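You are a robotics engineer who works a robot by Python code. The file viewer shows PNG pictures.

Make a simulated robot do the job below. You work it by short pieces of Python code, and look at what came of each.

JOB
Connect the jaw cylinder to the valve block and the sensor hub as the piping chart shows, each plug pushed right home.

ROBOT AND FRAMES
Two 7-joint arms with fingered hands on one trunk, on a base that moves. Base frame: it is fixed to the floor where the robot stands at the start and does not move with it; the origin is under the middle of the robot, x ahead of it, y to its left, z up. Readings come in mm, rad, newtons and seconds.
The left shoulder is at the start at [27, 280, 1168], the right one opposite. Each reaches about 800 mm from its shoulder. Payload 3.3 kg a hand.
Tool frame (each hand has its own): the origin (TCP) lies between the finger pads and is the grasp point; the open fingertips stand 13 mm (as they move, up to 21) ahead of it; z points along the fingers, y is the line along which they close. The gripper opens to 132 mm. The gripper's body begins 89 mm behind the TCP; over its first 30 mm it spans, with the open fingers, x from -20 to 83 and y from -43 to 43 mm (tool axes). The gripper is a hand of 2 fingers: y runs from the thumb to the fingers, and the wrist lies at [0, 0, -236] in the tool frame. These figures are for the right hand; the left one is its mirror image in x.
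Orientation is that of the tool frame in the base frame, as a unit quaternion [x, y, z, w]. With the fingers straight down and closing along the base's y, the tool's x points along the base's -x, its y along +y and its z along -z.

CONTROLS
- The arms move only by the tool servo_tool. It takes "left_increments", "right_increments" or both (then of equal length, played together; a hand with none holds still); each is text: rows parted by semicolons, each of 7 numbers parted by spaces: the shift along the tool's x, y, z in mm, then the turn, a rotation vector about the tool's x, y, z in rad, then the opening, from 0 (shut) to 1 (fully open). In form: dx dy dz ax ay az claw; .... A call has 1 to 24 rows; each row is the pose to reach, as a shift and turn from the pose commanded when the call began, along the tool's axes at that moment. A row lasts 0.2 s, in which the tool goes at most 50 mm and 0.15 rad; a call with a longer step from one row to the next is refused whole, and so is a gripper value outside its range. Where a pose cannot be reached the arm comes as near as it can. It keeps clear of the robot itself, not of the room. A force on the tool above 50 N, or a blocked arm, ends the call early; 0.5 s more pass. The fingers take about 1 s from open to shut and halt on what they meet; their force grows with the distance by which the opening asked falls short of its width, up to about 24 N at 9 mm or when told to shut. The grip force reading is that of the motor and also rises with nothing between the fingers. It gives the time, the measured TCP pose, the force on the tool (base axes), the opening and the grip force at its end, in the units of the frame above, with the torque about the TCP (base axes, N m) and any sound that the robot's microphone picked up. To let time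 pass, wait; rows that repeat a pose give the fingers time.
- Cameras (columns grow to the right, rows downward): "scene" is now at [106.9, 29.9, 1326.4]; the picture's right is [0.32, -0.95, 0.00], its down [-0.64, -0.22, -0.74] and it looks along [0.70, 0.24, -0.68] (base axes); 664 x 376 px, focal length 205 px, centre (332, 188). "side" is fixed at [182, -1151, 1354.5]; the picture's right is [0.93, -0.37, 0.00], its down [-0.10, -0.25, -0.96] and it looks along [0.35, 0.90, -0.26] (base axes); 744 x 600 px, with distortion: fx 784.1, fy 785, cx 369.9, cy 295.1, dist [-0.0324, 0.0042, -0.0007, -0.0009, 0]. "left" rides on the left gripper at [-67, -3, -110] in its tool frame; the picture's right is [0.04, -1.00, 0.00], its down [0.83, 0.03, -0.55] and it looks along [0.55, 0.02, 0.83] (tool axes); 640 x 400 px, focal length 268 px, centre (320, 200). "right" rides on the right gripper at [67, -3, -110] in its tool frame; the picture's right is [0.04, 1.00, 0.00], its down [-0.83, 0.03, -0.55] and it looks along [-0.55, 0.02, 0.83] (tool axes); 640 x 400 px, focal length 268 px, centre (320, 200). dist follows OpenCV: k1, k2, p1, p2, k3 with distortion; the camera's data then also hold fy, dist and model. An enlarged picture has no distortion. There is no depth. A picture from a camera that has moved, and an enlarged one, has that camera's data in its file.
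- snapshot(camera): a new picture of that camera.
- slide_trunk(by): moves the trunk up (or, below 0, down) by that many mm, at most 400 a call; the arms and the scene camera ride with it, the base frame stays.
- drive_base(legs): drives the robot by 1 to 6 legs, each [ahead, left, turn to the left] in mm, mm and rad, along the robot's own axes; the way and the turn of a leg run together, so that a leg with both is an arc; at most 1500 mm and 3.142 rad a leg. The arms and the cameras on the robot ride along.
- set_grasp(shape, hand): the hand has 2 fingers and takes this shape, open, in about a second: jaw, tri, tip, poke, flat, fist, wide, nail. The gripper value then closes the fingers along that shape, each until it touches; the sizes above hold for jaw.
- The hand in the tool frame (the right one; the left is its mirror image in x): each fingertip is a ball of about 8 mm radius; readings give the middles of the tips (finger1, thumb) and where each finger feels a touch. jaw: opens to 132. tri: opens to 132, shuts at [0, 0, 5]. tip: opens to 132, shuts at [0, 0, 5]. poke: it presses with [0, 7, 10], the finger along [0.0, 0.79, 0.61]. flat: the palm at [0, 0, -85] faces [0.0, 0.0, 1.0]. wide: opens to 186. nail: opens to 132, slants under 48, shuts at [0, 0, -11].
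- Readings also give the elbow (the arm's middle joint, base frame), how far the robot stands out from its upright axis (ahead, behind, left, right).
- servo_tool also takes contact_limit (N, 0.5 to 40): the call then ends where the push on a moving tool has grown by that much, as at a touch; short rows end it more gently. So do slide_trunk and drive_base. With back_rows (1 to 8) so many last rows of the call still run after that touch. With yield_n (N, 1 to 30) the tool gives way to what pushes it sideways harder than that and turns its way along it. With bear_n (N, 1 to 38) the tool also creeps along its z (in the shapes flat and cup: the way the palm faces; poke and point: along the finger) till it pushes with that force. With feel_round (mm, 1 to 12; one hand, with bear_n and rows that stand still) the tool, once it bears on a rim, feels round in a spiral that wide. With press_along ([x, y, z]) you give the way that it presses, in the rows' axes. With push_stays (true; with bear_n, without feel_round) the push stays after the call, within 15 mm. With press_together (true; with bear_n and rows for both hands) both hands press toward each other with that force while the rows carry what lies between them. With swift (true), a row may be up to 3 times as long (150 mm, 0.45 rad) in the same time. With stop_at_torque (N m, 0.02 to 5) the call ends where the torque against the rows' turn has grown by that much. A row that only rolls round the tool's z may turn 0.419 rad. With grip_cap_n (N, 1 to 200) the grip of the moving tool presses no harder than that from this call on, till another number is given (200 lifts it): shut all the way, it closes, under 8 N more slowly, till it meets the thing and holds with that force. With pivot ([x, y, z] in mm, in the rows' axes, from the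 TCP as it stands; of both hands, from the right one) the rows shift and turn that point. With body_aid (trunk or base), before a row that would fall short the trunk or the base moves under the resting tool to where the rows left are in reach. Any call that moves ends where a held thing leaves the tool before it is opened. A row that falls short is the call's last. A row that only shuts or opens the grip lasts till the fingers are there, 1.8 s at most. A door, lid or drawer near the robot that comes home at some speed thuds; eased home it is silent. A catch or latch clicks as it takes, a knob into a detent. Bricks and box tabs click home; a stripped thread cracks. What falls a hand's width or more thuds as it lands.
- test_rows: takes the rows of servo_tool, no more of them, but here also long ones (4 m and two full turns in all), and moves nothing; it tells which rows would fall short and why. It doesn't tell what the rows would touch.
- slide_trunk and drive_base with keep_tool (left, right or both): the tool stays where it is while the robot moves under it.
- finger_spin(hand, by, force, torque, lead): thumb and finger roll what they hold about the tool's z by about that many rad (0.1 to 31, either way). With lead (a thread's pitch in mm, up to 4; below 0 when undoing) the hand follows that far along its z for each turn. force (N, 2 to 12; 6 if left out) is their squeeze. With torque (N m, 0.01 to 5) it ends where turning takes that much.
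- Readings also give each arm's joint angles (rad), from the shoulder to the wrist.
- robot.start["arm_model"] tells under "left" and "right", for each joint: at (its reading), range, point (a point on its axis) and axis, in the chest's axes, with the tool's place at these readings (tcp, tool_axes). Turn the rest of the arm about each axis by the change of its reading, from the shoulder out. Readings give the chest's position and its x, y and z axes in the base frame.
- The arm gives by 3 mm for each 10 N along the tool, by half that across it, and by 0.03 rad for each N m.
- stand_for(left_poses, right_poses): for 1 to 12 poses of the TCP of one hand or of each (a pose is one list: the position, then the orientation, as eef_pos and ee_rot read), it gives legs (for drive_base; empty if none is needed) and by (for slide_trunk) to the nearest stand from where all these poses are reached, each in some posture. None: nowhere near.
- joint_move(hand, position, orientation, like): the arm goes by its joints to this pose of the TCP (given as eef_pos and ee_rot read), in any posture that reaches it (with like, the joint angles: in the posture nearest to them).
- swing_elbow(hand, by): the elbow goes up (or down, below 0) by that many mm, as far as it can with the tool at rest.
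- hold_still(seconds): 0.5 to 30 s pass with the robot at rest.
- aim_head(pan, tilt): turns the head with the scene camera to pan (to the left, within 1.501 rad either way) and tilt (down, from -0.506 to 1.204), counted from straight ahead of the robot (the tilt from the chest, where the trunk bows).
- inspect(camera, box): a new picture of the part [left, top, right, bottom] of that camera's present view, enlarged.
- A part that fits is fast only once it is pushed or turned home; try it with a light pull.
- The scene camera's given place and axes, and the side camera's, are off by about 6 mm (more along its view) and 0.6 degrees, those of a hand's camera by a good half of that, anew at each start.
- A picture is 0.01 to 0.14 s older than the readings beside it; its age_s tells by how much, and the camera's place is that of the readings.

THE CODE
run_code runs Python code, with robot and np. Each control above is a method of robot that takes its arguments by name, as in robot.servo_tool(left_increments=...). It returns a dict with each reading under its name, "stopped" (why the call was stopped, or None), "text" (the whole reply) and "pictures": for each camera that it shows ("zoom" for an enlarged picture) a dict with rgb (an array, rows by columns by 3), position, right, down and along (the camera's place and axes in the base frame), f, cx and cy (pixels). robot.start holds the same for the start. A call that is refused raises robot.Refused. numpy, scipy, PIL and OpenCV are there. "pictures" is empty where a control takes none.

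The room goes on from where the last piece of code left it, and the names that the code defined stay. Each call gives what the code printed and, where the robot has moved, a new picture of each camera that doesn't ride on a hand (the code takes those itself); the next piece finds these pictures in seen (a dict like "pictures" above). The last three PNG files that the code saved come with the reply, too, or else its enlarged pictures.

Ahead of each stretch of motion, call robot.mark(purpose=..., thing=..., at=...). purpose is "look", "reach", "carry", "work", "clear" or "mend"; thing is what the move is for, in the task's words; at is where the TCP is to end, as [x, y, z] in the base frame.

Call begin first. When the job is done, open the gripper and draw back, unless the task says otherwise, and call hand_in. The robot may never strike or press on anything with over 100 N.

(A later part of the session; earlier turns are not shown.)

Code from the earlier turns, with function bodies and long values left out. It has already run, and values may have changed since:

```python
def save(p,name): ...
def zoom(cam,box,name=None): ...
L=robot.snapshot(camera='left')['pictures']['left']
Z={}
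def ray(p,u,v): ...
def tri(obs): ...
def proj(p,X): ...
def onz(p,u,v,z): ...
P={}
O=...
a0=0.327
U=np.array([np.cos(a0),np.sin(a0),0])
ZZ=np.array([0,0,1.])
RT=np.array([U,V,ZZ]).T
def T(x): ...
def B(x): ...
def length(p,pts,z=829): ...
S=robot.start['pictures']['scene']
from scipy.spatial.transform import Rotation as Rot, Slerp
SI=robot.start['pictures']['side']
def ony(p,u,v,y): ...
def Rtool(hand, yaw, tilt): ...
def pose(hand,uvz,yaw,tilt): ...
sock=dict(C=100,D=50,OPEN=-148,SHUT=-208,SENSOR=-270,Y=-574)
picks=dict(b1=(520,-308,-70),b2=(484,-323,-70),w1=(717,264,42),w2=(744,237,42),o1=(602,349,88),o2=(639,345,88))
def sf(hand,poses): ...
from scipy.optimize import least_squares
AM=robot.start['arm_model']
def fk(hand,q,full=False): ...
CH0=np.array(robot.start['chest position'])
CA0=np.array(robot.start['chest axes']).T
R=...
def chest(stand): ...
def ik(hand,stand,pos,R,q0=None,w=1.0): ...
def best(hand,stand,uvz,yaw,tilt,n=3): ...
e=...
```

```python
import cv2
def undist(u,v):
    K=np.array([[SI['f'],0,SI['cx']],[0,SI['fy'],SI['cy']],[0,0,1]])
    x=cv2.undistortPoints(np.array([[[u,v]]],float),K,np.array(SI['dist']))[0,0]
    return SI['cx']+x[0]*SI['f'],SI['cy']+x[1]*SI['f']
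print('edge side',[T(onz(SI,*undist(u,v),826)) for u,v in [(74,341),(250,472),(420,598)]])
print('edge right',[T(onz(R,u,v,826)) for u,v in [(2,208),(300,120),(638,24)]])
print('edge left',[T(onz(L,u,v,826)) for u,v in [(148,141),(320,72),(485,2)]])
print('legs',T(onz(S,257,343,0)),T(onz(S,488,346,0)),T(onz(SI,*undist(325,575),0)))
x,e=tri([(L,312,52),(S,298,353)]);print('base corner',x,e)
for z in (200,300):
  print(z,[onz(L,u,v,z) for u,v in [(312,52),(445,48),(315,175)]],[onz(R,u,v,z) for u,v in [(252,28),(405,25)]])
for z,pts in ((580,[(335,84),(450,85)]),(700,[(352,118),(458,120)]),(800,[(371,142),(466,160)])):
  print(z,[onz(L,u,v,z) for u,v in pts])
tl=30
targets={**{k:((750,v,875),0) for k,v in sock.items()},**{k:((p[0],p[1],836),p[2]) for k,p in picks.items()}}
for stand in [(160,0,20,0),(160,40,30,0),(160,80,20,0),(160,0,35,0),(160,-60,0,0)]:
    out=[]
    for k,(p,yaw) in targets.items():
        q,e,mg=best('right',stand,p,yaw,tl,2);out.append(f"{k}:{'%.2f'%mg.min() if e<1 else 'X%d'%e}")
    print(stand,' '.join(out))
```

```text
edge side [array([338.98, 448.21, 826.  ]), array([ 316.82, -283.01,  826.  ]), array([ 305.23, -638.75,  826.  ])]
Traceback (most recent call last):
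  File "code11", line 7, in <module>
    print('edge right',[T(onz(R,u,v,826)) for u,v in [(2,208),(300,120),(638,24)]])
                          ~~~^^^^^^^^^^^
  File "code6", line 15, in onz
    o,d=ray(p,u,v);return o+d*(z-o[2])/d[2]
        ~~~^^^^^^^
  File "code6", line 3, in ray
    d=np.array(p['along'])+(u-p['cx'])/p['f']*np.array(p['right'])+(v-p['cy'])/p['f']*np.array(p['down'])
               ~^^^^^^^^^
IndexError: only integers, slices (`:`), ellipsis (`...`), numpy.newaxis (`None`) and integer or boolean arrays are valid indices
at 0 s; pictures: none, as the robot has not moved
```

```python
PR=robot.start['pictures']['right'];PL=robot.start['pictures']['left']
print('edge right',[T(onz(PR,u,v,826)) for u,v in [(2,208),(300,120),(638,24)]])
print('edge left',[T(onz(PL,u,v,826)) for u,v in [(148,141),(320,72),(485,2)]])
print('legs',T(onz(S,257,343,0)),T(onz(S,488,346,0)),T(onz(SI,*undist(325,575),0)))
x,e=tri([(PL,312,52),(S,298,353)]);print('base corner',x,e)
for z in (200,300):
  print(z,[onz(PL,u,v,z) for u,v in [(312,52),(445,48),(315,175)]],[onz(PR,u,v,z) for u,v in [(252,28),(405,25)]])
for z,pts in ((580,[(335,84),(450,85)]),(700,[(352,118),(458,120)]),(800,[(371,142),(466,160)])):
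  print(z,[onz(PL,u,v,z) for u,v in pts])
tl=30
targets={**{k:((750,v,875),0) for k,v in sock.items()},**{k:((p[0],p[1],836),p[2]) for k,p in picks.items()}}
for stand in [(160,0,20,0),(160,40,30,0),(160,80,20,0),(160,0,35,0),(160,-60,0,0)]:
    out=[]
    for k,(p,yaw) in targets.items():
        q,e,mg=best('right',stand,p,yaw,tl,2);out.append(f"{k}:{'%.2f'%mg.min() if e<1 else 'X%d'%e}")
    print(stand,' '.join(out))
```

```text
edge right [array([ 323.4 , -809.24,  826.  ]), array([ 322.68, -157.64,  826.  ]), array([327.23, 343.82, 826.  ])]
edge left [array([334.16, 437.6 , 826.  ]), array([328.76, 117.18, 826.  ]), array([ 329.13, -120.9 ,  826.  ])]
legs [352.48 388.24   0.  ] [ 343.79 -817.65    0.  ] [956.51 408.09   0.  ]
base corner [236.35 249.91  51.72] [0.28 0.28]
200 [array([248.86, 245.38, 200.  ]), array([ 242.28, -219.45,  200.  ]), array([-240.55,  259.72,  200.  ])] [array([ 242.66, -248.53,  200.  ]), array([211.72, 267.39, 200.  ])]
300 [array([257.17, 242.48, 300.  ]), array([ 251.21, -179.08,  300.  ]), array([-186.67,  255.48,  300.  ])] [array([ 240.3 , -227.08,  300.  ]), array([212.22, 241.06, 300.  ])]
580 [array([210.44, 182.76, 580.  ]), array([196.89, -95.13, 580.  ])]
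700 [array([163.25, 152.55, 700.  ]), array([149.7 , -74.83, 700.  ])]
800 [array([147.71, 126.91, 800.  ]), array([103.56, -58.9 , 800.  ])]
(160, 0, 20, 0) C:0.27 D:0.30 OPEN:0.31 SHUT:0.31 SENSOR:0.32 Y:0.59 b1:X46 b2:X47 w1:X16 w2:X9 o1:X46 o2:X54
(160, 40, 30, 0) C:0.27 D:0.27 OPEN:0.21 SHUT:0.20 SENSOR:0.45 Y:0.71 b1:X33 b2:X47 w1:0.42 w2:0.46 o1:0.28 o2:0.22
(160, 80, 20, 0) C:0.28 D:0.30 OPEN:0.31 SHUT:0.32 SENSOR:0.36 Y:0.39 b1:X12 b2:X20 w1:0.30 w2:0.38 o1:0.11 o2:0.03
(160, 0, 35, 0) C:0.25 D:0.26 OPEN:0.17 SHUT:0.13 SENSOR:0.35 Y:0.53 b1:X49 b2:X62 w1:0.43 w2:0.46 o1:0.24 o2:0.18
(160, -60, 0, 0) C:X86 D:X52 OPEN:0.33 SHUT:0.37 SENSOR:0.40 Y:0.49 b1:X2 b2:X25 w1:X154 w2:X146 o1:X182 o2:X191
at 0 s; pictures: none, as the robot has not moved
```

```python
for tl in (20,30):
  for stand in [(160,60,0,0),(160,120,0,0),(160,60,0,100),(160,40,30,100),(160,40,30,150),(120,60,10,0),(160,60,-10,0)]:
    out=[]
    for k,(p,yaw) in targets.items():
        if stand[2]<20 and k not in('b1','b2','OPEN','D'):continue
        q,e,mg=best('right',stand,p,yaw,tl,3);out.append(f"{k}:{'%.2f'%mg.min() if e<1 else 'X%d'%e}j{mg.argmin()+1}")
    print(tl,stand,' '.join(out))
Z['col_l']=zoom('left',[300,35,490,215],'a.png')
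Z['col_s']=zoom('side',[0,430,160,600],'b.png')
```

```text
20 (160, 60, 0, 0) D:0.00j2 OPEN:0.35j5 b1:0.21j5 b2:0.20j5
20 (160, 120, 0, 0) D:0.18j2 OPEN:0.36j5 b1:0.18j5 b2:0.15j5
20 (160, 60, 0, 100) D:X14j2 OPEN:0.50j2 b1:0.22j5 b2:0.21j5
20 (160, 40, 30, 100) C:0.41j6 D:0.33j6 OPEN:0.37j5 SHUT:0.42j5 SENSOR:0.50j5 Y:0.51j4 b1:0.18j4 b2:0.11j4 w1:0.13j2 w2:0.21j2 o1:X18j2 o2:X29j3
20 (160, 40, 30, 150) C:0.56j2 D:0.55j6 OPEN:0.51j5 SHUT:0.61j5 SENSOR:0.67j5 Y:0.22j4 b1:0.35j4 b2:0.29j4 w1:X17j2 w2:X15j4 o1:X33j2 o2:X45j3
20 (120, 60, 10, 0) D:0.22j2 OPEN:0.34j5 b1:0.16j5 b2:0.14j5
20 (160, 60, -10, 0) D:X53j2 OPEN:0.24j2 b1:0.24j5 b2:0.24j5
30 (160, 60, 0, 0) D:0.14j2 OPEN:0.40j5 b1:0.14j3 b2:0.03j7
30 (160, 120, 0, 0) D:0.30j5 OPEN:0.42j5 b1:0.13j3 b2:0.07j3
30 (160, 60, 0, 100) D:0.08j2 OPEN:0.62j5 b1:0.16j5 b2:0.15j7
30 (160, 40, 30, 100) C:0.47j6 D:0.43j6 OPEN:0.44j5 SHUT:0.60j5 SENSOR:0.64j4 Y:0.87j4 b1:0.15j6 b2:X31j2 w1:0.38j2 w2:0.46j2 o1:0.10j2 o2:X6j3
30 (160, 40, 30, 150) C:0.65j2 D:0.65j6 OPEN:0.64j5 SHUT:0.74j4 SENSOR:0.77j4 Y:0.63j4 b1:0.00j2 b2:0.00j2 w1:0.24j2 w2:0.32j2 o1:X11j3 o2:X25j3
30 (120, 60, 10, 0) D:0.33j2 OPEN:0.40j5 b1:0.09j3 b2:0.02j7
30 (160, 60, -10, 0) D:X26j2 OPEN:0.41j5 b1:0.20j5 b2:0.19j3
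at 0 s; pictures: a.png, b.png
```

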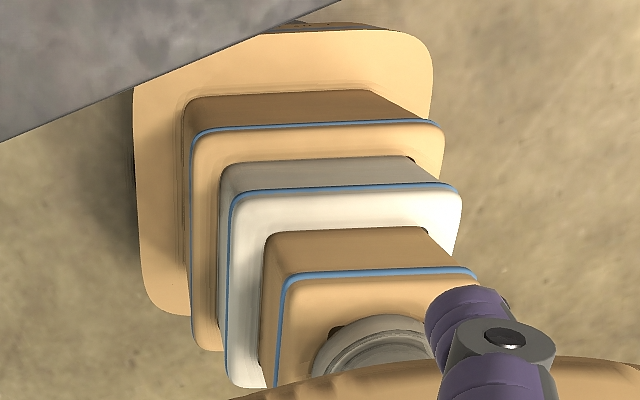

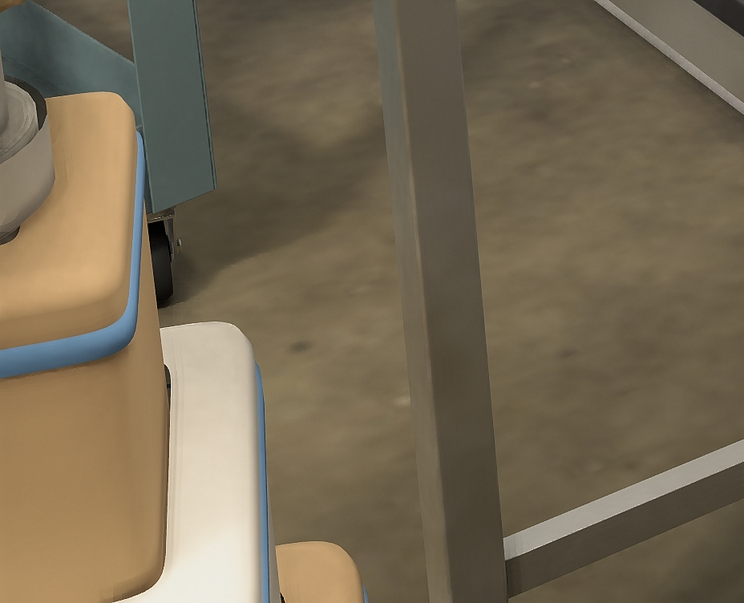

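```python
for nm,a,b in [('top FL',(290,276),(141,140)),('top FR',(468,270),(128,330)),('2nd FL',(237,194),(260,370))]:
    print(nm,*tri([(Z['col_l'],*a),(Z['col_s'],*b)]))
def onu(p,u,v,uu):
    o,d=ray(p,u,v);return o+d*(uu-o@U)/(d@U)
for nm,px in dict(top=(74,341),slabbottom=(75,349),apron=(86,372)).items(): print(nm,T(onu(SI,*undist(*px),325)),T(onu(SI,*undist(*px),345)))
print(robot.start['text'][:300])
```

```text
top FL [ 90.98  94.77 758.31] [0.97 0.97]
top FR [ 89.81 -72.44 757.02] [0.9 0.9]
2nd FL [126.06 128.69 611.98] [0.84 0.84]
top [325.   406.6  839.77] [345.   466.15 820.06]
slabbottom [325.   405.7  822.65] [345.   465.21 802.29]
apron [325.   354.88 787.04] [345.   412.44 765.32]
time: 0.0
left_eef_pos: [272.4, 215.2, 1164.3]
left_ee_rot: [0.0, 1.0, -0.001, -0.001]
left_force: [-0.4, 0.4, -0.5]
left_torque: [0.03, 0.0, -0.01]
left_gripper_width: 132.2
left_grip_force: 0.0
left_shape: jaw
left_fingertips: [[-0.1, 74.1, 4.9], [0.3, -75.0, 4.7]]
left_joint angles: [2.817, 0.454
at 0 s; pictures: none, as the robot has not moved
```

```python
import time
t0=time.time()
keys=['b2','b1','OPEN','D','w1','o1','o2','Y']
seedq={}
for tl in (22,):
  for v in (60,110,160):
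    for hd in (15,25,32):
      for dz in (0,70):
        stand=(165,v,hd,dz);out=[];worst=9
        for k in keys:
            p,yaw=targets[k]
            if k in seedq:
                q,e,mg=ik('right',stand,B(p),Rtool('right',np.radians(yaw),np.radians(tl)),seedq[k])
            else:
                q,e,mg=best('right',(160,60,20,50),p,yaw,tl,3);seedq[k]=q
                q,e,mg=ik('right',stand,B(p),Rtool('right',np.radians(yaw),np.radians(tl)),seedq[k])
            out.append(f"{k}:{'%.2f'%mg.min() if e<1 else 'X%d'%e}j{mg.argmin()+1}")
        print(stand,' '.join(out))
print(seedq,time.time()-t0)
```

```text
(165, 60, 15, 0) b2:X26j4 b1:0.05j3 OPEN:0.33j5 D:0.30j5 w1:X18j2 o1:X47j2 o2:X55j2 Y:0.44j4
(165, 60, 15, 70) b2:0.07j6 b1:0.14j5 OPEN:0.38j5 D:0.30j5 w1:X29j2 o1:X58j2 o2:X67j2 Y:0.23j4
(165, 60, 25, 0) b2:X36j4 b1:X15j5 OPEN:0.25j5 D:0.30j5 w1:0.20j2 o1:X2j2 o2:X7j2 Y:0.51j4
(165, 60, 25, 70) b2:0.05j4 b1:0.07j5 OPEN:0.35j5 D:0.32j5 w1:0.18j2 o1:X12j2 o2:X20j2 Y:0.45j4
(165, 60, 32, 0) b2:X43j4 b1:X47j5 OPEN:0.16j5 D:0.28j5 w1:0.34j2 o1:0.27j2 o2:0.23j2 Y:0.52j6
(165, 60, 32, 70) b2:0.01j4 b1:0.00j5 OPEN:0.32j5 D:0.31j5 w1:0.41j2 o1:0.18j2 o2:0.12j2 Y:0.46j4
(165, 110, 15, 0) b2:X13j5 b1:0.02j5 OPEN:0.32j5 D:0.32j5 w1:0.10j2 o1:X12j2 o2:X20j2 Y:X16j4
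(165, 110, 15, 70) b2:0.15j6 b1:0.11j5 OPEN:0.40j5 D:0.34j5 w1:0.03j2 o1:X22j2 o2:X32j2 Y:X27j4
(165, 110, 25, 0) b2:X16j4 b1:X42j5 OPEN:0.23j5 D:0.30j5 w1:0.20j5 o1:0.28j2 o2:0.23j2 Y:X6j4
(165, 110, 25, 70) b2:0.12j4 b1:0.04j5 OPEN:0.37j5 D:0.33j5 w1:0.40j2 o1:0.22j2 o2:0.13j2 Y:X17j4
(165, 110, 32, 0) b2:X19j4 b1:X5j4 OPEN:0.12j5 D:0.27j5 w1:0.27j2 o1:0.47j5 o2:0.50j2 Y:X4j4
(165, 110, 32, 70) b2:0.10j4 b1:0.15j4 OPEN:0.36j5 D:0.31j5 w1:0.46j5 o1:0.47j2 o2:0.45j2 Y:X15j4
(165, 160, 15, 0) b2:X13j6 b1:X10j5 OPEN:0.32j5 D:0.33j5 w1:0.24j2 o1:0.18j2 o2:0.10j2 Y:X46j4
(165, 160, 15, 70) b2:0.20j6 b1:0.12j5 OPEN:0.42j5 D:0.36j5 w1:0.27j2 o1:0.11j2 o2:0.01j2 Y:X57j4
(165, 160, 25, 0) b2:X1j5 b1:0.12j4 OPEN:0.21j5 D:0.29j5 w1:0.18j5 o1:0.48j5 o2:0.48j2 Y:X38j4
(165, 160, 25, 70) b2:0.22j4 b1:0.29j4 OPEN:0.41j5 D:0.33j5 w1:0.32j5 o1:0.47j2 o2:0.43j2 Y:X49j4
(165, 160, 32, 0) b2:0.00j6 b1:0.09j4 OPEN:0.28j5 D:0.24j5 w1:0.27j5 o1:0.49j5 o2:0.49j5 Y:X37j4
(165, 160, 32, 70) b2:0.22j4 b1:0.26j4 OPEN:0.48j5 D:0.30j5 w1:0.15j5 o1:0.51j5 o2:0.58j5 Y:X48j4
{'b2': array([-0.48,  0.35,  0.29,  2.46,  0.14, -1.99, -0.21]), 'b1': array([ 1.81,  1.03, -2.44,  2.34, -1.37, -0.51,  2.9 ]), 'OPEN': array([ 1.64,  0.88, -1.87,  1.64, -1.12, -0.34,  1.08]), 'D': array([ 1.65,  0.2 , -1.95,  1.17, -1.15, -0.19,  1.34]), 'w1': array([ 1.16, -0.4 , -0.31,  0.25, -0.13, -1.01, -1.32]), 'o1': array([ 1.52, -0.4 , -2.28,  0.62, -0.57,  0.42,  0.21]), 'o2': array([ 1.53, -0.4 , -2.52,  0.54, -0.36,  0.58,  0.38]), 'Y': array([ 0.74,  0.98,  0.95,  0.43, -0.49, -1.28, -1.99])} 30.398560523986816
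at 0 s; pictures: none, as the robot has not moved
```

```python
def follow(hand,stand,q0,way,n=6,w=1.0):
    # way: list of (uvz,yaw,tilt); continuous IK
    q=np.array(q0);c,A=chest(stand);p,Rq=fk(hand,q);p=c+A@p;Rq=A@Rq;out=[]
    for uvz,yaw,tl in way:
        p1=B(uvz);R1=Rtool(hand,np.radians(yaw),np.radians(tl));sl=Slerp([0,1],Rot.from_matrix([Rq,R1]));we=0;wm=9;wj=0
        for s in np.linspace(0,1,n+1)[1:]:
            q,e,mg=ik(hand,stand,p+(p1-p)*s,sl(s).as_matrix(),q,w)
            we=max(we,e)
            if mg.min()<wm: wm=mg.min();wj=mg.argmin()+1
        out.append((q.copy(),we,wm,wj,mg.min()));p,Rq=p1,R1
    return out
q00=np.array(robot.start['right_joint angles'])
t0=time.time()
for stand in [(150,120,0,0),(150,120,0,100),(120,120,5,60)]:
  for tl in (15,22):
    way=[((520,-308,836),-70,tl),((750,50,875),0,tl),((495,-305,836),-105,tl),((750,-148,875),0,tl)]
    print(stand,tl)
    for o in follow('right',stand,q00,way,5): print('   ',o[0],'err %.1f margin %.2f j%d end %.2f'%o[1:])
print(time.time()-t0)
Z['leg']=zoom('scene',[170,270,310,360],'a.png')
```

```text
(150, 120, 0, 0) 15
    [ 1.94  0.87 -2.24  1.92 -1.27 -0.15  2.22] err 0.0 margin 0.19 j5 end 0.19
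    [ 1.69 -0.38 -2.57  0.4  -0.87  0.71  1.15] err 16.0 margin 0.00 j3 end 0.00
    [ 1.95  0.79 -2.29  1.86 -1.31  0.02  2.82] err 0.0 margin 0.16 j5 end 0.16
    [ 1.72  0.16 -2.09  0.63 -1.11  0.33  0.59] err 0.0 margin 0.20 j5 end 0.35
(150, 120, 0, 0) 22
    [ 1.95  0.76 -2.32  1.98 -1.29 -0.23  2.39] err 0.0 margin 0.18 j5 end 0.18
    [ 1.72 -0.35 -2.45  0.5  -0.89  0.49  1.15] err 0.0 margin 0.05 j2 end 0.05
    [ 1.95  0.64 -2.37  1.83 -1.32  0.04  2.92] err 0.0 margin 0.08 j7 end 0.08
    [ 1.7   0.36 -1.86  0.99 -1.1  -0.02  0.67] err 0.0 margin 0.18 j5 end 0.37
(150, 120, 0, 100) 15
    [ 1.48  0.87 -1.99  1.69 -1.19 -0.37  2.06] err 0.0 margin 0.25 j5 end 0.27
    [ 1.46 -0.36 -2.57  0.32 -0.77  0.54  1.15] err 28.3 margin 0.00 j3 end 0.00
    [ 1.53  0.79 -2.07  1.63 -1.26 -0.2   2.7 ] err 0.0 margin 0.21 j5 end 0.21
    [ 1.5   0.06 -2.32  0.44 -0.84  0.45  0.7 ] err 0.0 margin 0.24 j5 end 0.25
(150, 120, 0, 100) 22
    [ 1.51  0.77 -2.09  1.73 -1.24 -0.47  2.23] err 0.0 margin 0.23 j5 end 0.23
    [ 1.07 -0.26 -0.5   0.45 -0.25 -1.12 -0.8 ] err 0.0 margin 0.14 j2 end 0.14
    [ 0.22  0.37 -0.16  1.73  0.06 -2.    0.27] err 0.0 margin 0.01 j6 end 0.01
    [ 0.92  0.19 -0.28  0.84 -0.84 -1.17 -0.61] err 0.0 margin 0.10 j6 end 0.59
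(120, 120, 5, 60) 15
    [ 1.65  0.97 -2.08  1.77 -1.24 -0.29  2.11] err 0.0 margin 0.21 j5 end 0.23
    [ 1.55 -0.28 -2.57  0.34 -0.81  0.62  1.14] err 24.3 margin 0.00 j3 end 0.00
    [ 1.7   0.88 -2.16  1.7  -1.29 -0.11  2.73] err 0.0 margin 0.18 j5 end 0.18
    [ 1.58  0.16 -2.26  0.47 -0.94  0.45  0.64] err 0.0 margin 0.21 j5 end 0.30
(120, 120, 5, 60) 22
    [ 1.68  0.87 -2.18  1.82 -1.27 -0.38  2.28] err 0.0 margin 0.19 j5 end 0.19
    [ 1.52 -0.3  -2.57  0.32 -0.79  0.51  1.16] err 5.0 margin 0.00 j3 end 0.00
    [ 1.71  0.74 -2.26  1.66 -1.32 -0.09  2.84] err 0.0 margin 0.15 j5 end 0.15
    [ 1.49  0.41 -1.65  0.8  -1.06 -0.16  0.46] err 0.0 margin 0.18 j5 end 0.41
20.943476915359497
at 0 s; pictures: a.png
```

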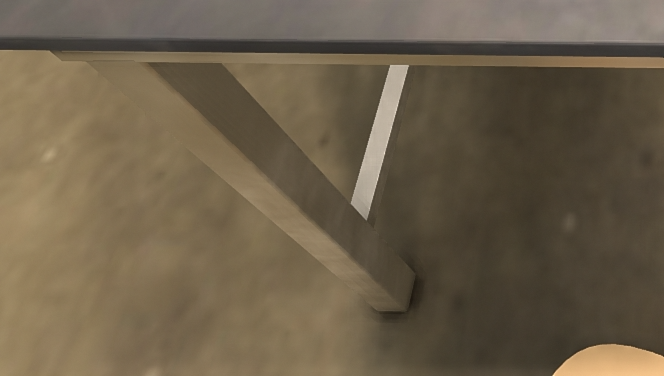

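```python
print('leg corner',T(onz(Z['leg'],407,311,0)),T(onz(Z['leg'],415,272,0)))
t0=time.time()
for stand in [(165,120,8,40),(165,100,10,60)]:
  for tl in (22,):
    way=[((520,-308,836),-70,tl),((750,50,875),0,tl),((495,-305,836),-100,tl),((750,-148,875),0,tl)]
    print(stand,tl)
    for o in follow('right',stand,q00,way,5): print('   ',o[0],'err %.1f margin %.2f j%d end %.2f'%o[1:])
q1=o[0]
for stand in [(165,100,28,40)]:
  for tl in (22,27):
    way=[((690,-148,900),0,tl),((717,264,836),42,tl),((750,-208,875),0,tl),((744,237,836),42,tl),((750,100,875),0,tl),((602,349,836),88,tl)]
    print(stand,tl)
    for o in follow('right',stand,q1,way,4): print('   ',o[0],'err %.1f margin %.2f j%d end %.2f'%o[1:])
print(time.time()-t0)
```

```text
leg corner [346.2 381.7  -0. ] [386.7  382.33   0.  ]
(165, 120, 8, 40) 22
    [ 1.82  1.01 -2.31  2.13 -1.33 -0.44  2.48] err 0.0 margin 0.03 j4 end 0.13
    [ 1.62  0.07 -1.87  0.97 -1.14 -0.16  1.06] err 0.0 margin 0.19 j5 end 0.32
    [ 1.84  0.91 -2.36  2.04 -1.35 -0.2   2.99] err 0.0 margin 0.02 j7 end 0.02
    [ 1.62  0.68 -1.82  1.37 -1.08 -0.22  0.81] err 0.0 margin 0.16 j5 end 0.39
(165, 100, 10, 60) 22
    [ 1.73  0.97 -2.3   2.14 -1.32 -0.48  2.58] err 0.0 margin 0.00 j4 end 0.14
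    [ 1.55  0.05 -1.81  0.91 -1.15 -0.23  1.04] err 0.0 margin 0.20 j5 end 0.32
    [ 1.61  0.97 -2.1   2.02 -1.47 -0.28  3.  ] err 5.4 margin 0.00 j5 end 0.00
    [ 1.56  0.69 -1.79  1.4  -1.07 -0.29  0.85] err 0.0 margin 0.16 j5 end 0.40
(165, 100, 28, 40) 22
    [ 1.83  1.35 -1.93  2.2  -1.33 -0.42  1.3 ] err 0.0 margin 0.14 j5 end 0.14
    [ 1.44  0.1  -1.66  0.92 -1.06 -0.27  0.52] err 0.0 margin 0.27 j5 end 0.41
    [ 1.35  1.45 -1.49  1.84 -1.15 -0.36  0.82] err 0.0 margin 0.31 j5 end 0.31
    [ 1.44  0.18 -1.65  0.92 -1.04 -0.24  0.45] err 0.0 margin 0.34 j5 end 0.42
    [ 1.75  0.39 -2.05  1.46 -1.16 -0.21  1.57] err 0.0 margin 0.31 j5 end 0.31
    [ 1.45 -0.09 -1.71  0.86 -0.99  0.   -0.11] err 0.0 margin 0.31 j2 end 0.31
(165, 100, 28, 40) 27
    [ 1.76  1.38 -1.89  2.28 -1.32 -0.55  1.35] err 0.0 margin 0.15 j5 end 0.15
    [ 1.37  0.19 -1.57  1.09 -1.02 -0.44  0.52] err 0.0 margin 0.27 j5 end 0.45
    [ 1.07  1.5  -1.25  1.93 -1.06 -0.47  0.81] err 0.0 margin 0.37 j5 end 0.40
    [ 1.37  0.27 -1.55  1.09 -0.99 -0.41  0.43] err 0.0 margin 0.38 j5 end 0.47
    [ 1.74  0.38 -2.06  1.54 -1.17 -0.33  1.65] err 0.0 margin 0.30 j5 end 0.30
    [ 1.38  0.03 -1.61  1.01 -0.94 -0.11 -0.14] err 0.0 margin 0.36 j5 end 0.43
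11.834404945373535
at 0 s; pictures: none, as the robot has not moved
```

```python
t0=time.time()
for stand in [(165,80,12,120),(165,80,18,150),(165,80,28,170)]:
  for tl in (22,):
    way=[((600,0,950),-20,tl),((750,50,875),0,tl),((560,-200,950),-50,tl),((495,-305,836),-85,tl),((495,-305,836),-105,tl),((750,-148,875),0,tl)]
    print(stand,tl)
    for o in follow('right',stand,q00,way,4,w=3): print('   ',o[0],'err %.1f margin %.2f j%d end %.2f'%o[1:])
stand=(0,0,-18.9,0)
for o in follow('right',stand,q00,[((520,-308,836),-70,22)],6): print('   ',o[0],'err %.1f margin %.2f j%d end %.2f'%o[1:])
print(time.time()-t0)
```

```text
(165, 80, 12, 120) 22
    [ 1.87  0.04 -2.18  1.85 -1.19 -0.17  2.32] err 0.0 margin 0.27 j5 end 0.27
    [ 1.12  0.05 -0.99  0.73 -1.04 -0.93  0.37] err 0.0 margin 0.28 j5 end 0.42
    [ 0.02  0.38 -0.17  2.28 -0.   -2.01 -0.28] err 35.8 margin 0.00 j6 end 0.00
    [-0.21  0.44 -0.05  2.07  0.14 -1.89  0.13] err 22.5 margin 0.00 j6 end 0.12
    [-0.11  0.36  0.03  1.97  0.04 -2.01  0.42] err 0.1 margin 0.00 j6 end 0.00
    [ 0.53  0.17  0.12  1.37 -0.76 -1.47 -0.76] err 0.1 margin 0.09 j6 end 0.54
(165, 80, 18, 150) 22
    [ 1.8   0.13 -2.22  1.92 -1.21 -0.28  2.43] err 0.1 margin 0.26 j5 end 0.26
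    [ 1.13  0.21 -1.25  0.89 -1.08 -0.76  0.68] err 0.1 margin 0.27 j5 end 0.39
    [ 1.85  0.63 -2.42  2.31 -1.27 -0.43  2.81] err 0.1 margin 0.15 j3 end 0.15
    [ 1.19  1.03 -2.02  1.98 -1.29 -0.65  2.85] err 0.1 margin 0.08 j7 end 0.16
    [ 0.94  1.05 -1.58  1.83 -1.47 -0.54  3.  ] err 2.4 margin 0.00 j7 end 0.00
    [ 1.14  0.83 -1.48  1.4  -0.96 -0.52  0.71] err 0.1 margin 0.19 j5 end 0.50
(165, 80, 28, 170) 22
    [ 1.75  0.27 -2.3   2.09 -1.23 -0.39  2.64] err 0.1 margin 0.24 j5 end 0.24
    [ 1.18  0.49 -1.57  1.21 -1.07 -0.62  1.09] err 0.1 margin 0.25 j5 end 0.40
    [ 1.76  0.81 -2.51  2.42 -1.31 -0.61  2.97] err 0.2 margin 0.03 j7 end 0.03
    [ 0.67  1.25 -1.6   2.01 -1.2  -0.79  2.76] err 0.2 margin 0.00 j7 end 0.24
    [ 0.56  1.24 -1.37  1.91 -1.3  -0.62  3.  ] err 0.3 margin 0.00 j7 end 0.00
    [ 0.88  1.1  -1.3   1.59 -0.88 -0.59  0.74] err 0.1 margin 0.21 j5 end 0.59
    [ 1.62 -0.4  -2.57  0.43 -1.09  0.49  1.92] err 35.5 margin 0.00 j2 end 0.00
8.823460817337036
at 0 s; pictures: none, as the robot has not moved
```

```python
state={'r':robot.start}
def upd(r,show=True):
    state['r']=r
    if show: rep(r)
    return r
def cur():
    r=state['r'];return np.array(r['right_eef_pos'],float),Rot.from_quat(r['right_ee_rot']).as_matrix()
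def yawtilt(Rm):
    y=RT.T@Rm[:,1];z=RT.T@Rm[:,2];yaw=np.arctan2(-y[0],y[1]);f=np.array([np.cos(yaw),np.sin(yaw),0])
    return np.degrees([yaw,np.arctan2(z@f,-z[2]),np.arcsin(y[2])])
def rep(r):
    p=np.array(r['right_eef_pos']);Rm=Rot.from_quat(r['right_ee_rot']).as_matrix()
    print('t',r['time'],'stop',r['stopped'],'tcp',T(p),'yaw/tilt/roll',yawtilt(Rm),'F',T(r['right_force']),'w',r['right_gripper_width'],'gf',r['right_grip_force'])
    print('  tips',r['right_fingertips'],'q',r['right_joint angles'])
    ex=[l for l in r['text'].split('\n') if not any(l.startswith(k) for k in('time','left_','right_eef','right_ee','right_force','right_gripper','right_grip_f','right_shape','right_fingertips','right_joint','right_elbow','trunk','robot x','stands','chest','head','right_torque'))]
    if ex: print('  ',ex)
def standnow():
    x,y,h=state['r']['robot x, y, heading'];t=T([x,y,0]);return t[0],t[1],np.degrees(h-a0)
def leg_to(u,v,hd):
    x,y,h=state['r']['robot x, y, heading'];g=B([u,v,0])[:2]-[x,y]
    d=np.array([[np.cos(h),np.sin(h)],[-np.sin(h),np.cos(h)]])@g;th=a0+np.radians(hd)-h
    if abs(th)>1e-3:
        M=np.array([[np.sin(th),-(1-np.cos(th))],[1-np.cos(th),np.sin(th)]])/th;d=np.linalg.solve(M,d)
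    return [float(d[0]),float(d[1]),float(th)]
leg=leg_to(155,70,0);print(leg)
robot.mark(purpose='reach',thing='blue hose plug',at=[float(x) for x in B([520,-308,840])])
r=upd(robot.drive_base(legs=[leg]));print(standnow())
r=upd(robot.aim_head(pan=-0.5,tilt=0.8))
print(r['text'])
```

```text
[141.95403012751066, 96.27602071862084, 0.33]
t 2.0 stop None tcp [ 437.59   58.86 1169.3 ] yaw/tilt/roll [ 0.49 -0.26 -0.19] F [-0.66 -0.09  0.4 ] w 132.0 gf 0.0
  tips [[-0.1, 73.5, 5.2], [-0.4, -74.3, 5.7]] q [2.717, -0.192, -1.817, 1.318, -1.463, 1.171, 1.428]
(np.float64(152.82198631210315), np.float64(69.81239502855748), np.float64(0.11459155902616475))
t 3.6 stop None tcp [ 436.58   58.05 1168.7 ] yaw/tilt/roll [ 0.49 -0.13 -0.09] F [-0.32  0.   -0.5 ] w 132.0 gf 0.0
  tips [[-0.1, 73.5, 5.2], [-0.4, -74.3, 5.7]] q [2.717, -0.19, -1.815, 1.319, -1.463, 1.169, 1.428]
time: 3.6
left_eef_pos: [310.0, 409.7, 1164.0]
left_ee_rot: [-0.167, 0.986, -0.001, 0.0]
left_force: [-0.5, -1.4, 0.4]
left_torque: [0.02, 0.0, 0.01]
left_gripper_width: 132.2
left_grip_force: 0.0
left_shape: jaw
left_fingertips: [[-0.1, 74.1, 4.9], [0.3, -75.0, 4.7]]
left_joint angles: [2.815, 0.454, -1.92, 1.936, -1.459, 1.077, -1.801]
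left_elbow: [120.9, 525.1, 1421.0]
right_eef_pos: [394.8, 195.2, 1168.7]
right_ee_rot: [-0.167, 0.986, -0.001, -0.001]
right_force: [-0.3, -0.1, -0.5]
right_torque: [-0.02, -0.02, 0.04]
right_gripper_width: 132.0
right_grip_force: 0.0
right_shape: jaw
right_fingertips: [[-0.1, 73.5, 5.2], [-0.4, -74.3, 5.7]]
right_joint angles: [2.717, -0.19, -1.815, 1.319, -1.463, 1.169, 1.428]
right_elbow: [332.6, -16.2, 1418.5]
trunk travel left (down, up): [-450.0, 311.0]
robot x, y, heading: [122.1, 114.9, 0.327]
stands out: [364.0, 298.0, 450.0, 340.0]
chest position: [131.8, 122.4, 1167.8]
chest axes: [[0.9441, 0.3278, -0.0359], [-0.328, 0.9447, -0.0011], [0.0335, 0.0128, 0.9994]]
head pan, tilt: [-0.499, 0.799]
at 4 s; pictures: scene, side
```

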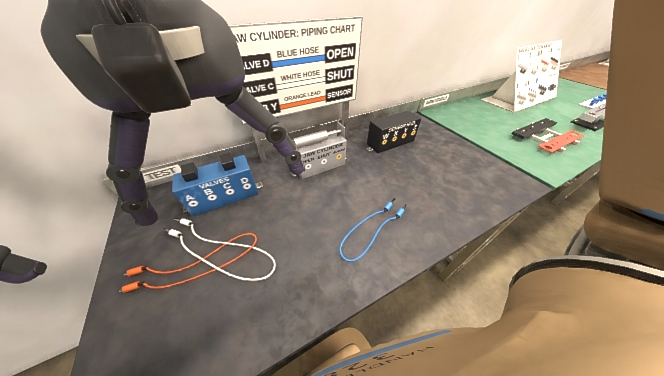

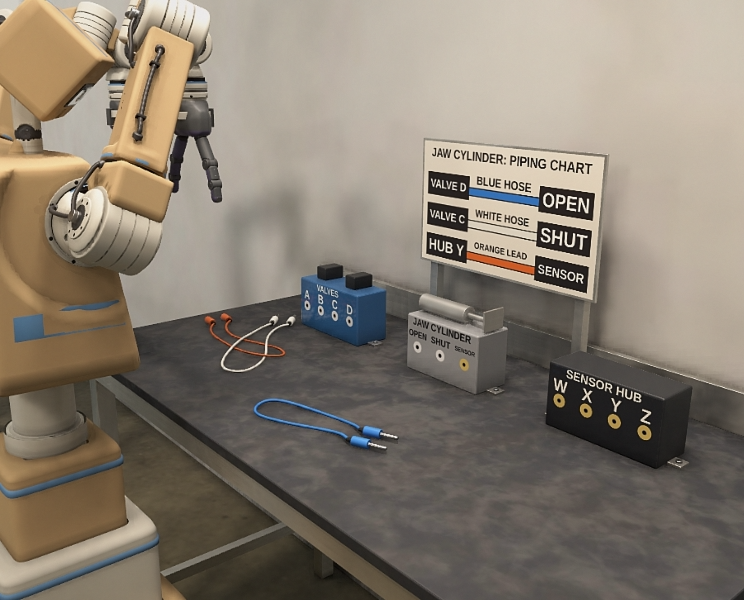

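```python
from scipy import ndimage as ndi
SOCK={k:B([763.5,v,875]) for k,v in dict(A=200,B=150,C=100,D=50,OPEN=-148.5,SHUT=-208.5,SENSOR=-268.5,W=-474,X=-524,Y=-574,Z=-624).items()}
DIM={'scene':(664,376),'side':(744,600),'right':(640,400),'left':(640,400)}
def snap(cam): return robot.snapshot(camera=cam)['pictures'][cam]
def zoom_at(cam,X,k=6,p=None,name=None):
    if p is None:p=snap(cam)
    c=proj(p,X);W,H=DIM[cam];w,h=W/k,H/k
    l=float(np.clip(c[0]-w/2,0,W-w));t=float(np.clip(c[1]-h/2,0,H-h))
    return zoom(cam,[int(l),int(t),int(l+w),int(t+h)],name)
def find_hole(p,X,tol=16):
    g=p['rgb'].astype(float)[...,:2].mean(2);c=proj(p,X);d=(np.array(X)-p['position'])@p['along'];s=p['f']/d
    H,W=g.shape
    if d<0 or not(0<c[0]<W and 0<c[1]<H):return None
    rr=int((tol+14)*s);x0,y0=max(0,int(c[0])-rr),max(0,int(c[1])-rr);sub=g[y0:int(c[1])+rr,x0:int(c[0])+rr]
    bestb=None
    for thr in (90,120,150):
        lab,n=ndi.label(sub<thr)
        for i,sl in enumerate(ndi.find_objects(lab),1):
            m=lab==i;a=m.sum()/s/s
            if not 8<a<110:continue
            if sl[0].start==0 or sl[1].start==0 or sl[0].stop==sub.shape[0] or sl[1].stop==sub.shape[1]:continue
            ys,xs=np.nonzero(m);cov=np.cov(xs,ys);fill=m.sum()/(4*np.pi*np.sqrt(max(np.linalg.det(cov),1e-6)))
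            if fill<0.93:continue
            ring=ndi.binary_dilation(m,iterations=max(2,int(2.5*s)))&~ndi.binary_dilation(m,iterations=max(1,int(1.2*s)))
            if np.percentile(sub[ring],10)<150:continue
            cc=np.array([xs.mean()+x0+.5,ys.mean()+y0+.5]);e=np.linalg.norm(cc-c)/s
            if e<tol and(bestb is None or e<bestb[1]-0.5):bestb=(cc,e)
    return None if bestb is None else bestb[0]
OBS=[]
def meta(p): return {k:(np.array(v,float) if k in('position','right','down','along') else v) for k,v in p.items() if k!='rgb'}
def collect(cam,pics=None,names=None,tag=''):
    got={}
    if pics is None:
        p0=snap(cam);pics=[]
        for k in (names or SOCK):
            c=proj(p0,SOCK[k]);W,H=DIM[cam]
            if (SOCK[k]-p0['position'])@p0['along']>0 and 5<c[0]<W-5 and 5<c[1]<H-5:
                d=np.linalg.norm(SOCK[k]-p0['position'])
                pics.append((zoom_at(cam,SOCK[k],6 if d>300 else 3,p0),[k]))
    for p,ks in pics:
        for k in ks:
            c=find_hole(p,SOCK[k])
            if c is not None: OBS.append((cam,meta(p),k,c,tag));got[k]=(c-proj(p,SOCK[k]))*((SOCK[k]-p['position'])@p['along'])/p['f']
    print(cam,{k:v.round(1).tolist() for k,v in got.items()})
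collect('scene',[(Z['sc_valve'],'CD'),(Z['sc_cyl'],['SENSOR']),(Z['sc_hub'],'WXYZ')],tag='s0')
collect('right',[(Z['r_cyl'],['OPEN','SHUT','SENSOR']),(Z['r_hub'],'WXY')],tag='s0')
collect('side',tag='s1');collect('scene',tag='s1');collect('right',tag='s1')
def path_rows(way,claw,n=None,start=None,vmax=45,wmax=0.135):
    # way: list of (pos_base,R); smooth path through the points from the present pose
    from scipy.interpolate import CubicSpline,PchipInterpolator
    from scipy.spatial.transform import RotationSpline
    p0,R0=start if start is not None else cur()
    Ps=np.array([p0]+[w[0] for w in way]);Rs=Rot.from_matrix([R0]+[w[1] for w in way])
    d=np.maximum(np.linalg.norm(np.diff(Ps,axis=0),axis=1)/vmax,(Rs[:-1].inv()*Rs[1:]).magnitude()/wmax)+1e-3
    s=np.r_[0,np.cumsum(d)];cs=PchipInterpolator(s,Ps) if len(s)>2 else (lambda x:Ps[0]+np.outer(x/s[-1],Ps[1]-Ps[0]));sl=Slerp(s,Rs)
    if n is None:n=int(min(24,max(4,np.ceil(s[-1]*1.35)+2)))
    t=np.arange(1,n+1)/n;ramp=min(0.35,max(0.05,1-s[-1]*1.08/n))
    v=np.minimum(1,np.minimum((np.arange(n)+.5)/n,1-(np.arange(n)+.5)/n)/ramp);x=np.cumsum(v)/v.sum()*s[-1];x=np.minimum(x,s[-1])
    pp=cs(x);RR=sl(x).as_matrix();c0,c1=claw if isinstance(claw,tuple) else(claw,claw)
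    rows=[np.r_[R0.T@(pp[i]-p0),Rot.from_matrix(R0.T@RR[i]).as_rotvec(),c0+(c1-c0)*min(1,t[i]/0.75)] for i in range(n)]
    return np.array(rows)
def txt(rows): return '; '.join(' '.join('%.4f'%x for x in r) for r in rows)
def W(uvz,yaw,tilt): return B(uvz),Rtool('right',np.radians(yaw),np.radians(tilt))
TL=23
rows=path_rows([W((510,-280,905),-70,TL)],(1,0.22))
print(len(rows),robot.test_rows(right_increments=txt(rows))['text'])
rows2=path_rows([W((510,-280,905),-70,TL),W((520,-308,838),-70,TL)],(1,0.22))
print(len(rows2),robot.test_rows(right_increments=txt(rows2))['text'])
```

```text
scene {'C': [-0.4, 3.0], 'D': [-0.9, 3.3], 'SENSOR': [3.7, 4.8], 'W': [2.7, 5.6], 'X': [2.6, 5.9], 'Y': [2.7, 6.1], 'Z': [2.6, 6.3]}
right {'OPEN': [1.5, 5.2], 'SHUT': [1.7, 4.8], 'SENSOR': [1.8, 4.5], 'W': [2.9, 3.4], 'X': [2.9, 3.1], 'Y': [3.0, 2.9]}
side {'A': [2.5, -4.5], 'B': [2.0, -4.2], 'C': [1.4, -3.8], 'D': [0.8, -3.5], 'OPEN': [3.0, -0.4], 'SHUT': [2.5, 0.1], 'SENSOR': [2.0, 0.6], 'W': [-0.2, 2.1], 'X': [-0.8, 2.5], 'Y': [-1.1, 2.9], 'Z': [-1.6, 3.3]}
scene {'A': [-2.4, 1.7], 'B': [-2.8, 2.2], 'C': [-3.0, 2.7], 'D': [-3.3, 3.2], 'OPEN': [2.4, 2.9], 'SHUT': [2.2, 3.3], 'SENSOR': [2.0, 3.8], 'W': [1.5, 5.5], 'X': [1.5, 6.0], 'Y': [1.6, 6.1], 'Z': [1.6, 6.7]}
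right {'A': [3.4, 9.1], 'B': [3.8, 8.7], 'C': [4.2, 8.3], 'D': [4.6, 7.9], 'OPEN': [-0.3, 6.2], 'SHUT': [0.2, 5.8], 'W': [2.7, 3.9], 'X': [3.0, 3.6]}
16 every row is in reach
right fingertips at the last pose, as now bent (base frame): [[631.0, -58.0, 902.0], [516.0, -150.0, 902.0]]
18 every row is in reach
right fingertips at the last pose, as now bent (base frame): [[650.0, -81.0, 835.0], [534.0, -174.0, 835.0]]
at 4 s; pictures: scene, side, 080_zoom.png, 081_zoom.png, 082_zoom.png
```

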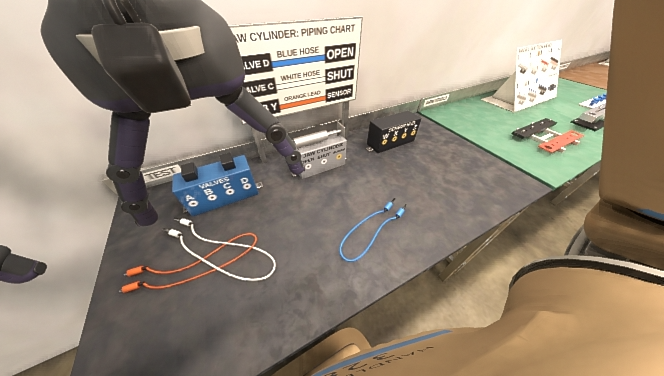

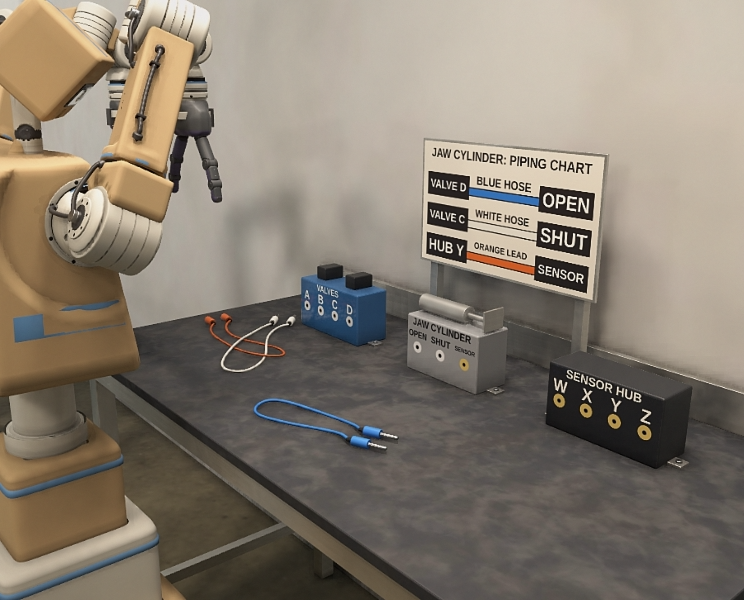

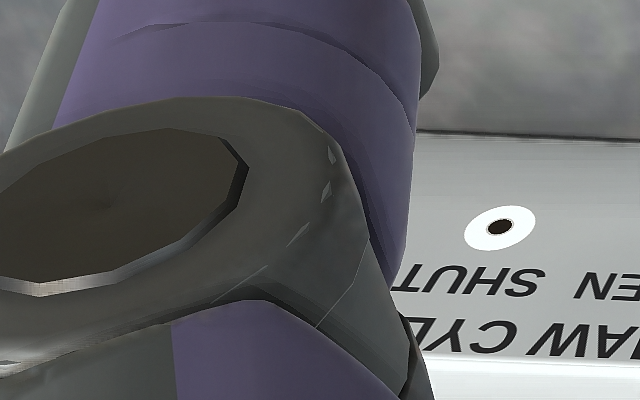

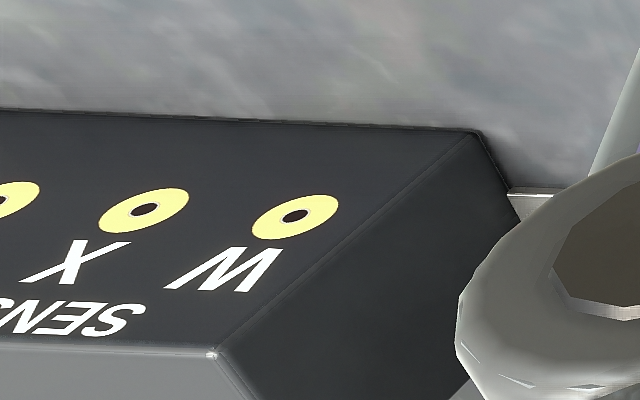

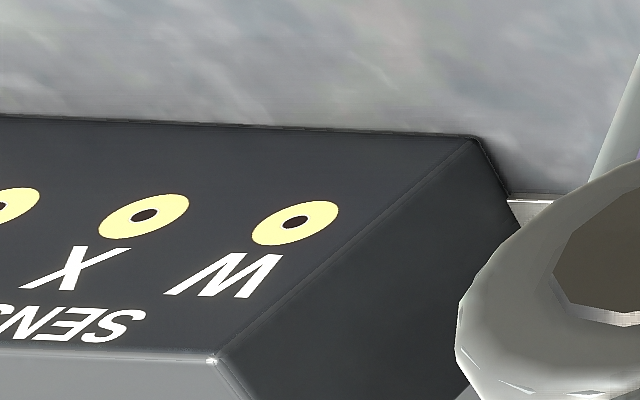

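```python
CAL={c:np.zeros(6) for c in('scene','side','right')}
def corr(cam,p,d=None):
    d=CAL[cam] if d is None else d
    A=np.array([p['right'],p['down'],p['along']]).T
    u_,_,vt=np.linalg.svd(A);A=u_@vt
    A2=A@Rot.from_rotvec(d[3:]*1e-3).as_matrix()
    q=dict(p);q['position']=np.array(p['position'])+A@d[:3];q['right'],q['down'],q['along']=A2.T
    return q
BLK=dict(A=(0,3),B=(0,2),C=(0,1),D=(0,0),OPEN=(1,0),SHUT=(1,-1),SENSOR=(1,-2),W=(2,0),X=(2,-1),Y=(2,-2),Z=(2,-3))
EXTRA=[] # (cam,meta,X_known,uv,sigma_mm)
def socks(x):
    out={}
    for k,(b,i) in BLK.items():
        a=x[7]*1e-3+x[11+b]*1e-3;sp=x[8+b]
        out[k]=B([x[2*b]-np.sin(a)*sp*i,x[2*b+1]+np.cos(a)*sp*i,x[6]])
    return out
def bundle(verbose=True):
    global SOCK,XB
    views=sorted({(o[0],o[4]) for o in OBS if o[0]!='side'});nv=len(views)
    x0=np.r_[763.5,50,763.5,-148.5,763.5,-474,875,0,50,60,50,0,0,0,np.zeros(18+6*nv)]
    def f(x):
        S_=socks(x);res=[];cal=dict(scene=x[14:20],side=x[20:26],right=x[26:32])
        for cam,m,k,c,tag in OBS:
            d=cal[cam]
            if cam!='side':j=views.index((cam,tag));d=d+x[32+6*j:38+6*j]
            q=corr(cam,m,d);dist=(S_[k]-q['position'])@q['along']
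            res+=list((proj(q,S_[k])-c)*dist/q['f']/0.2)
        for cam,m,X,c,sg in EXTRA:
            q=corr(cam,m,cal[cam]);dist=(X-q['position'])@q['along'];res+=list((proj(q,X)-c)*dist/q['f']/np.array(sg))
        res+=list(x[14:20]/[4,4,7,7,7,7])+list(x[20:26]/[4,4,7,7,7,7])+list(x[26:32]/[2.5,2.5,3.5,4,4,4])
        res+=list(x[32:]/np.tile([.5,.5,.5,1.5,1.5,1.5],nv))+list(x[11:14]/3)+list((x[8:11]-[50,60,50])/0.3)
        return np.array(res)
    s=least_squares(f,x0,loss='soft_l1',f_scale=2);x=XB=s.x
    CAL.update(scene=x[14:20],side=x[20:26],right=x[26:32]);SOCK=socks(x)
    sd=np.sqrt(np.diag(np.linalg.inv(s.jac.T@s.jac)))
    if verbose:
        print('rms',np.sqrt((s.fun[:2*len(OBS)]**2).mean())*.2,'geom',x[:14],'sd',sd[:8]);print(CAL,'sd right',sd[26:32])
        print({k:T(SOCK[k]).round(1).tolist() for k in sock})
bundle()
for k,o in O.items():
    cams={'si':'side','sc':'scene','r_':'right'}
    P[k],e=tri([(corr(cams[c[:2]],Z[c]),u,v) for c,u,v in o]);print(k,T(P[k]),e)
```

```text
rms 0.035356436290259606 geom [ 772.83   53.15  770.49 -152.03  766.97 -476.86  872.57  -11.2    50.06   60.01   49.91   -0.46    0.46   -0.  ] sd [2.4  2.14 2.26 2.11 2.5  2.31 3.04 3.97]
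{'scene': array([-2.49, -2.53,  1.85,  5.02,  0.62,  2.09]), 'side': array([ 0.84, -0.81,  0.44, -2.37,  2.05, -6.8 ]), 'right': array([ 0.47, -0.1 ,  1.88,  2.92, -3.98,  2.16])} sd right [1.65 1.95 2.52 2.96 1.7  2.62]
{'C': [773.4, 103.2, 872.6], 'D': [772.8, 53.2, 872.6], 'OPEN': [770.5, -152.0, 872.6], 'SHUT': [769.8, -212.0, 872.6], 'SENSOR': [769.2, -272.0, 872.6], 'Y': [765.8, -576.7, 872.6]}
b1_tip [ 542.76 -349.85  830.14] [0.55 0.64 0.69]
b1_front [ 530.59 -324.47  832.02] [0.78 0.55 0.37]
b1_boot [ 517.55 -287.23  830.65] [0.43 0.49 0.49]
b2_tip [ 505.99 -364.86  830.08] [0.61 0.57 0.44]
b2_front [ 494.26 -339.28  832.01] [0.68 0.36 0.52]
b2_boot [ 481.24 -302.04  830.3 ] [0.58 0.14 0.61]
w1_tip [760.03 298.13 830.54] [1.03 1.03]
w1_boot [712.73 254.81 830.41] [0.43 0.43]
w2_tip [786.31 269.5  830.85] [1.02 1.02]
w2_boot [739.83 227.21 829.76] [0.05 0.05]
o1_boot [615.14 333.89 829.67] [0.08 0.08]
o2_boot [654.23 330.45 829.87] [0.31 0.31]
at 4 s; pictures: none, as the robot has not moved
```

```python
def go(way,claw,show=True,n=None,**kw):
    rows=path_rows(way,claw,n=n)
    return upd(robot.servo_tool(right_increments=txt(rows),**kw),show)
def fl(x): return [float(a) for a in x]
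g,Rg=W((523,-301,838),-68,TL)
hov=g-55*Rg[:,2]
robot.mark(purpose='reach',thing='blue hose plug',at=fl(g))
r=go([(hov,Rg)],(1,0.22))
print(list(r['pictures']))
ph=snap('right');save(ph,'a.png')
Z['h1']=zoom('right',[200,80,440,230],'b.png')
Z['s1']=zoom('side',[320,380,444,480],'c.png')
```

```text
t 7.7 stop None tcp [ 511.99 -281.89  890.8 ] yaw/tilt/roll [-67.95  22.97  -0.01] F [ 0.7  -0.13 -0.3 ] w 27.5 gf 0.0
  tips [[0.0, 22.0, 5.2], [0.6, -23.4, 5.2]] q [2.173, 0.48, -2.368, 2.197, -1.255, -0.024, 2.733]
   ["right joints allow a turn about the tool's z of: [0.175, -5.76]"]
[]
at 8 s; pictures: scene, side, a.png, b.png, c.png
```

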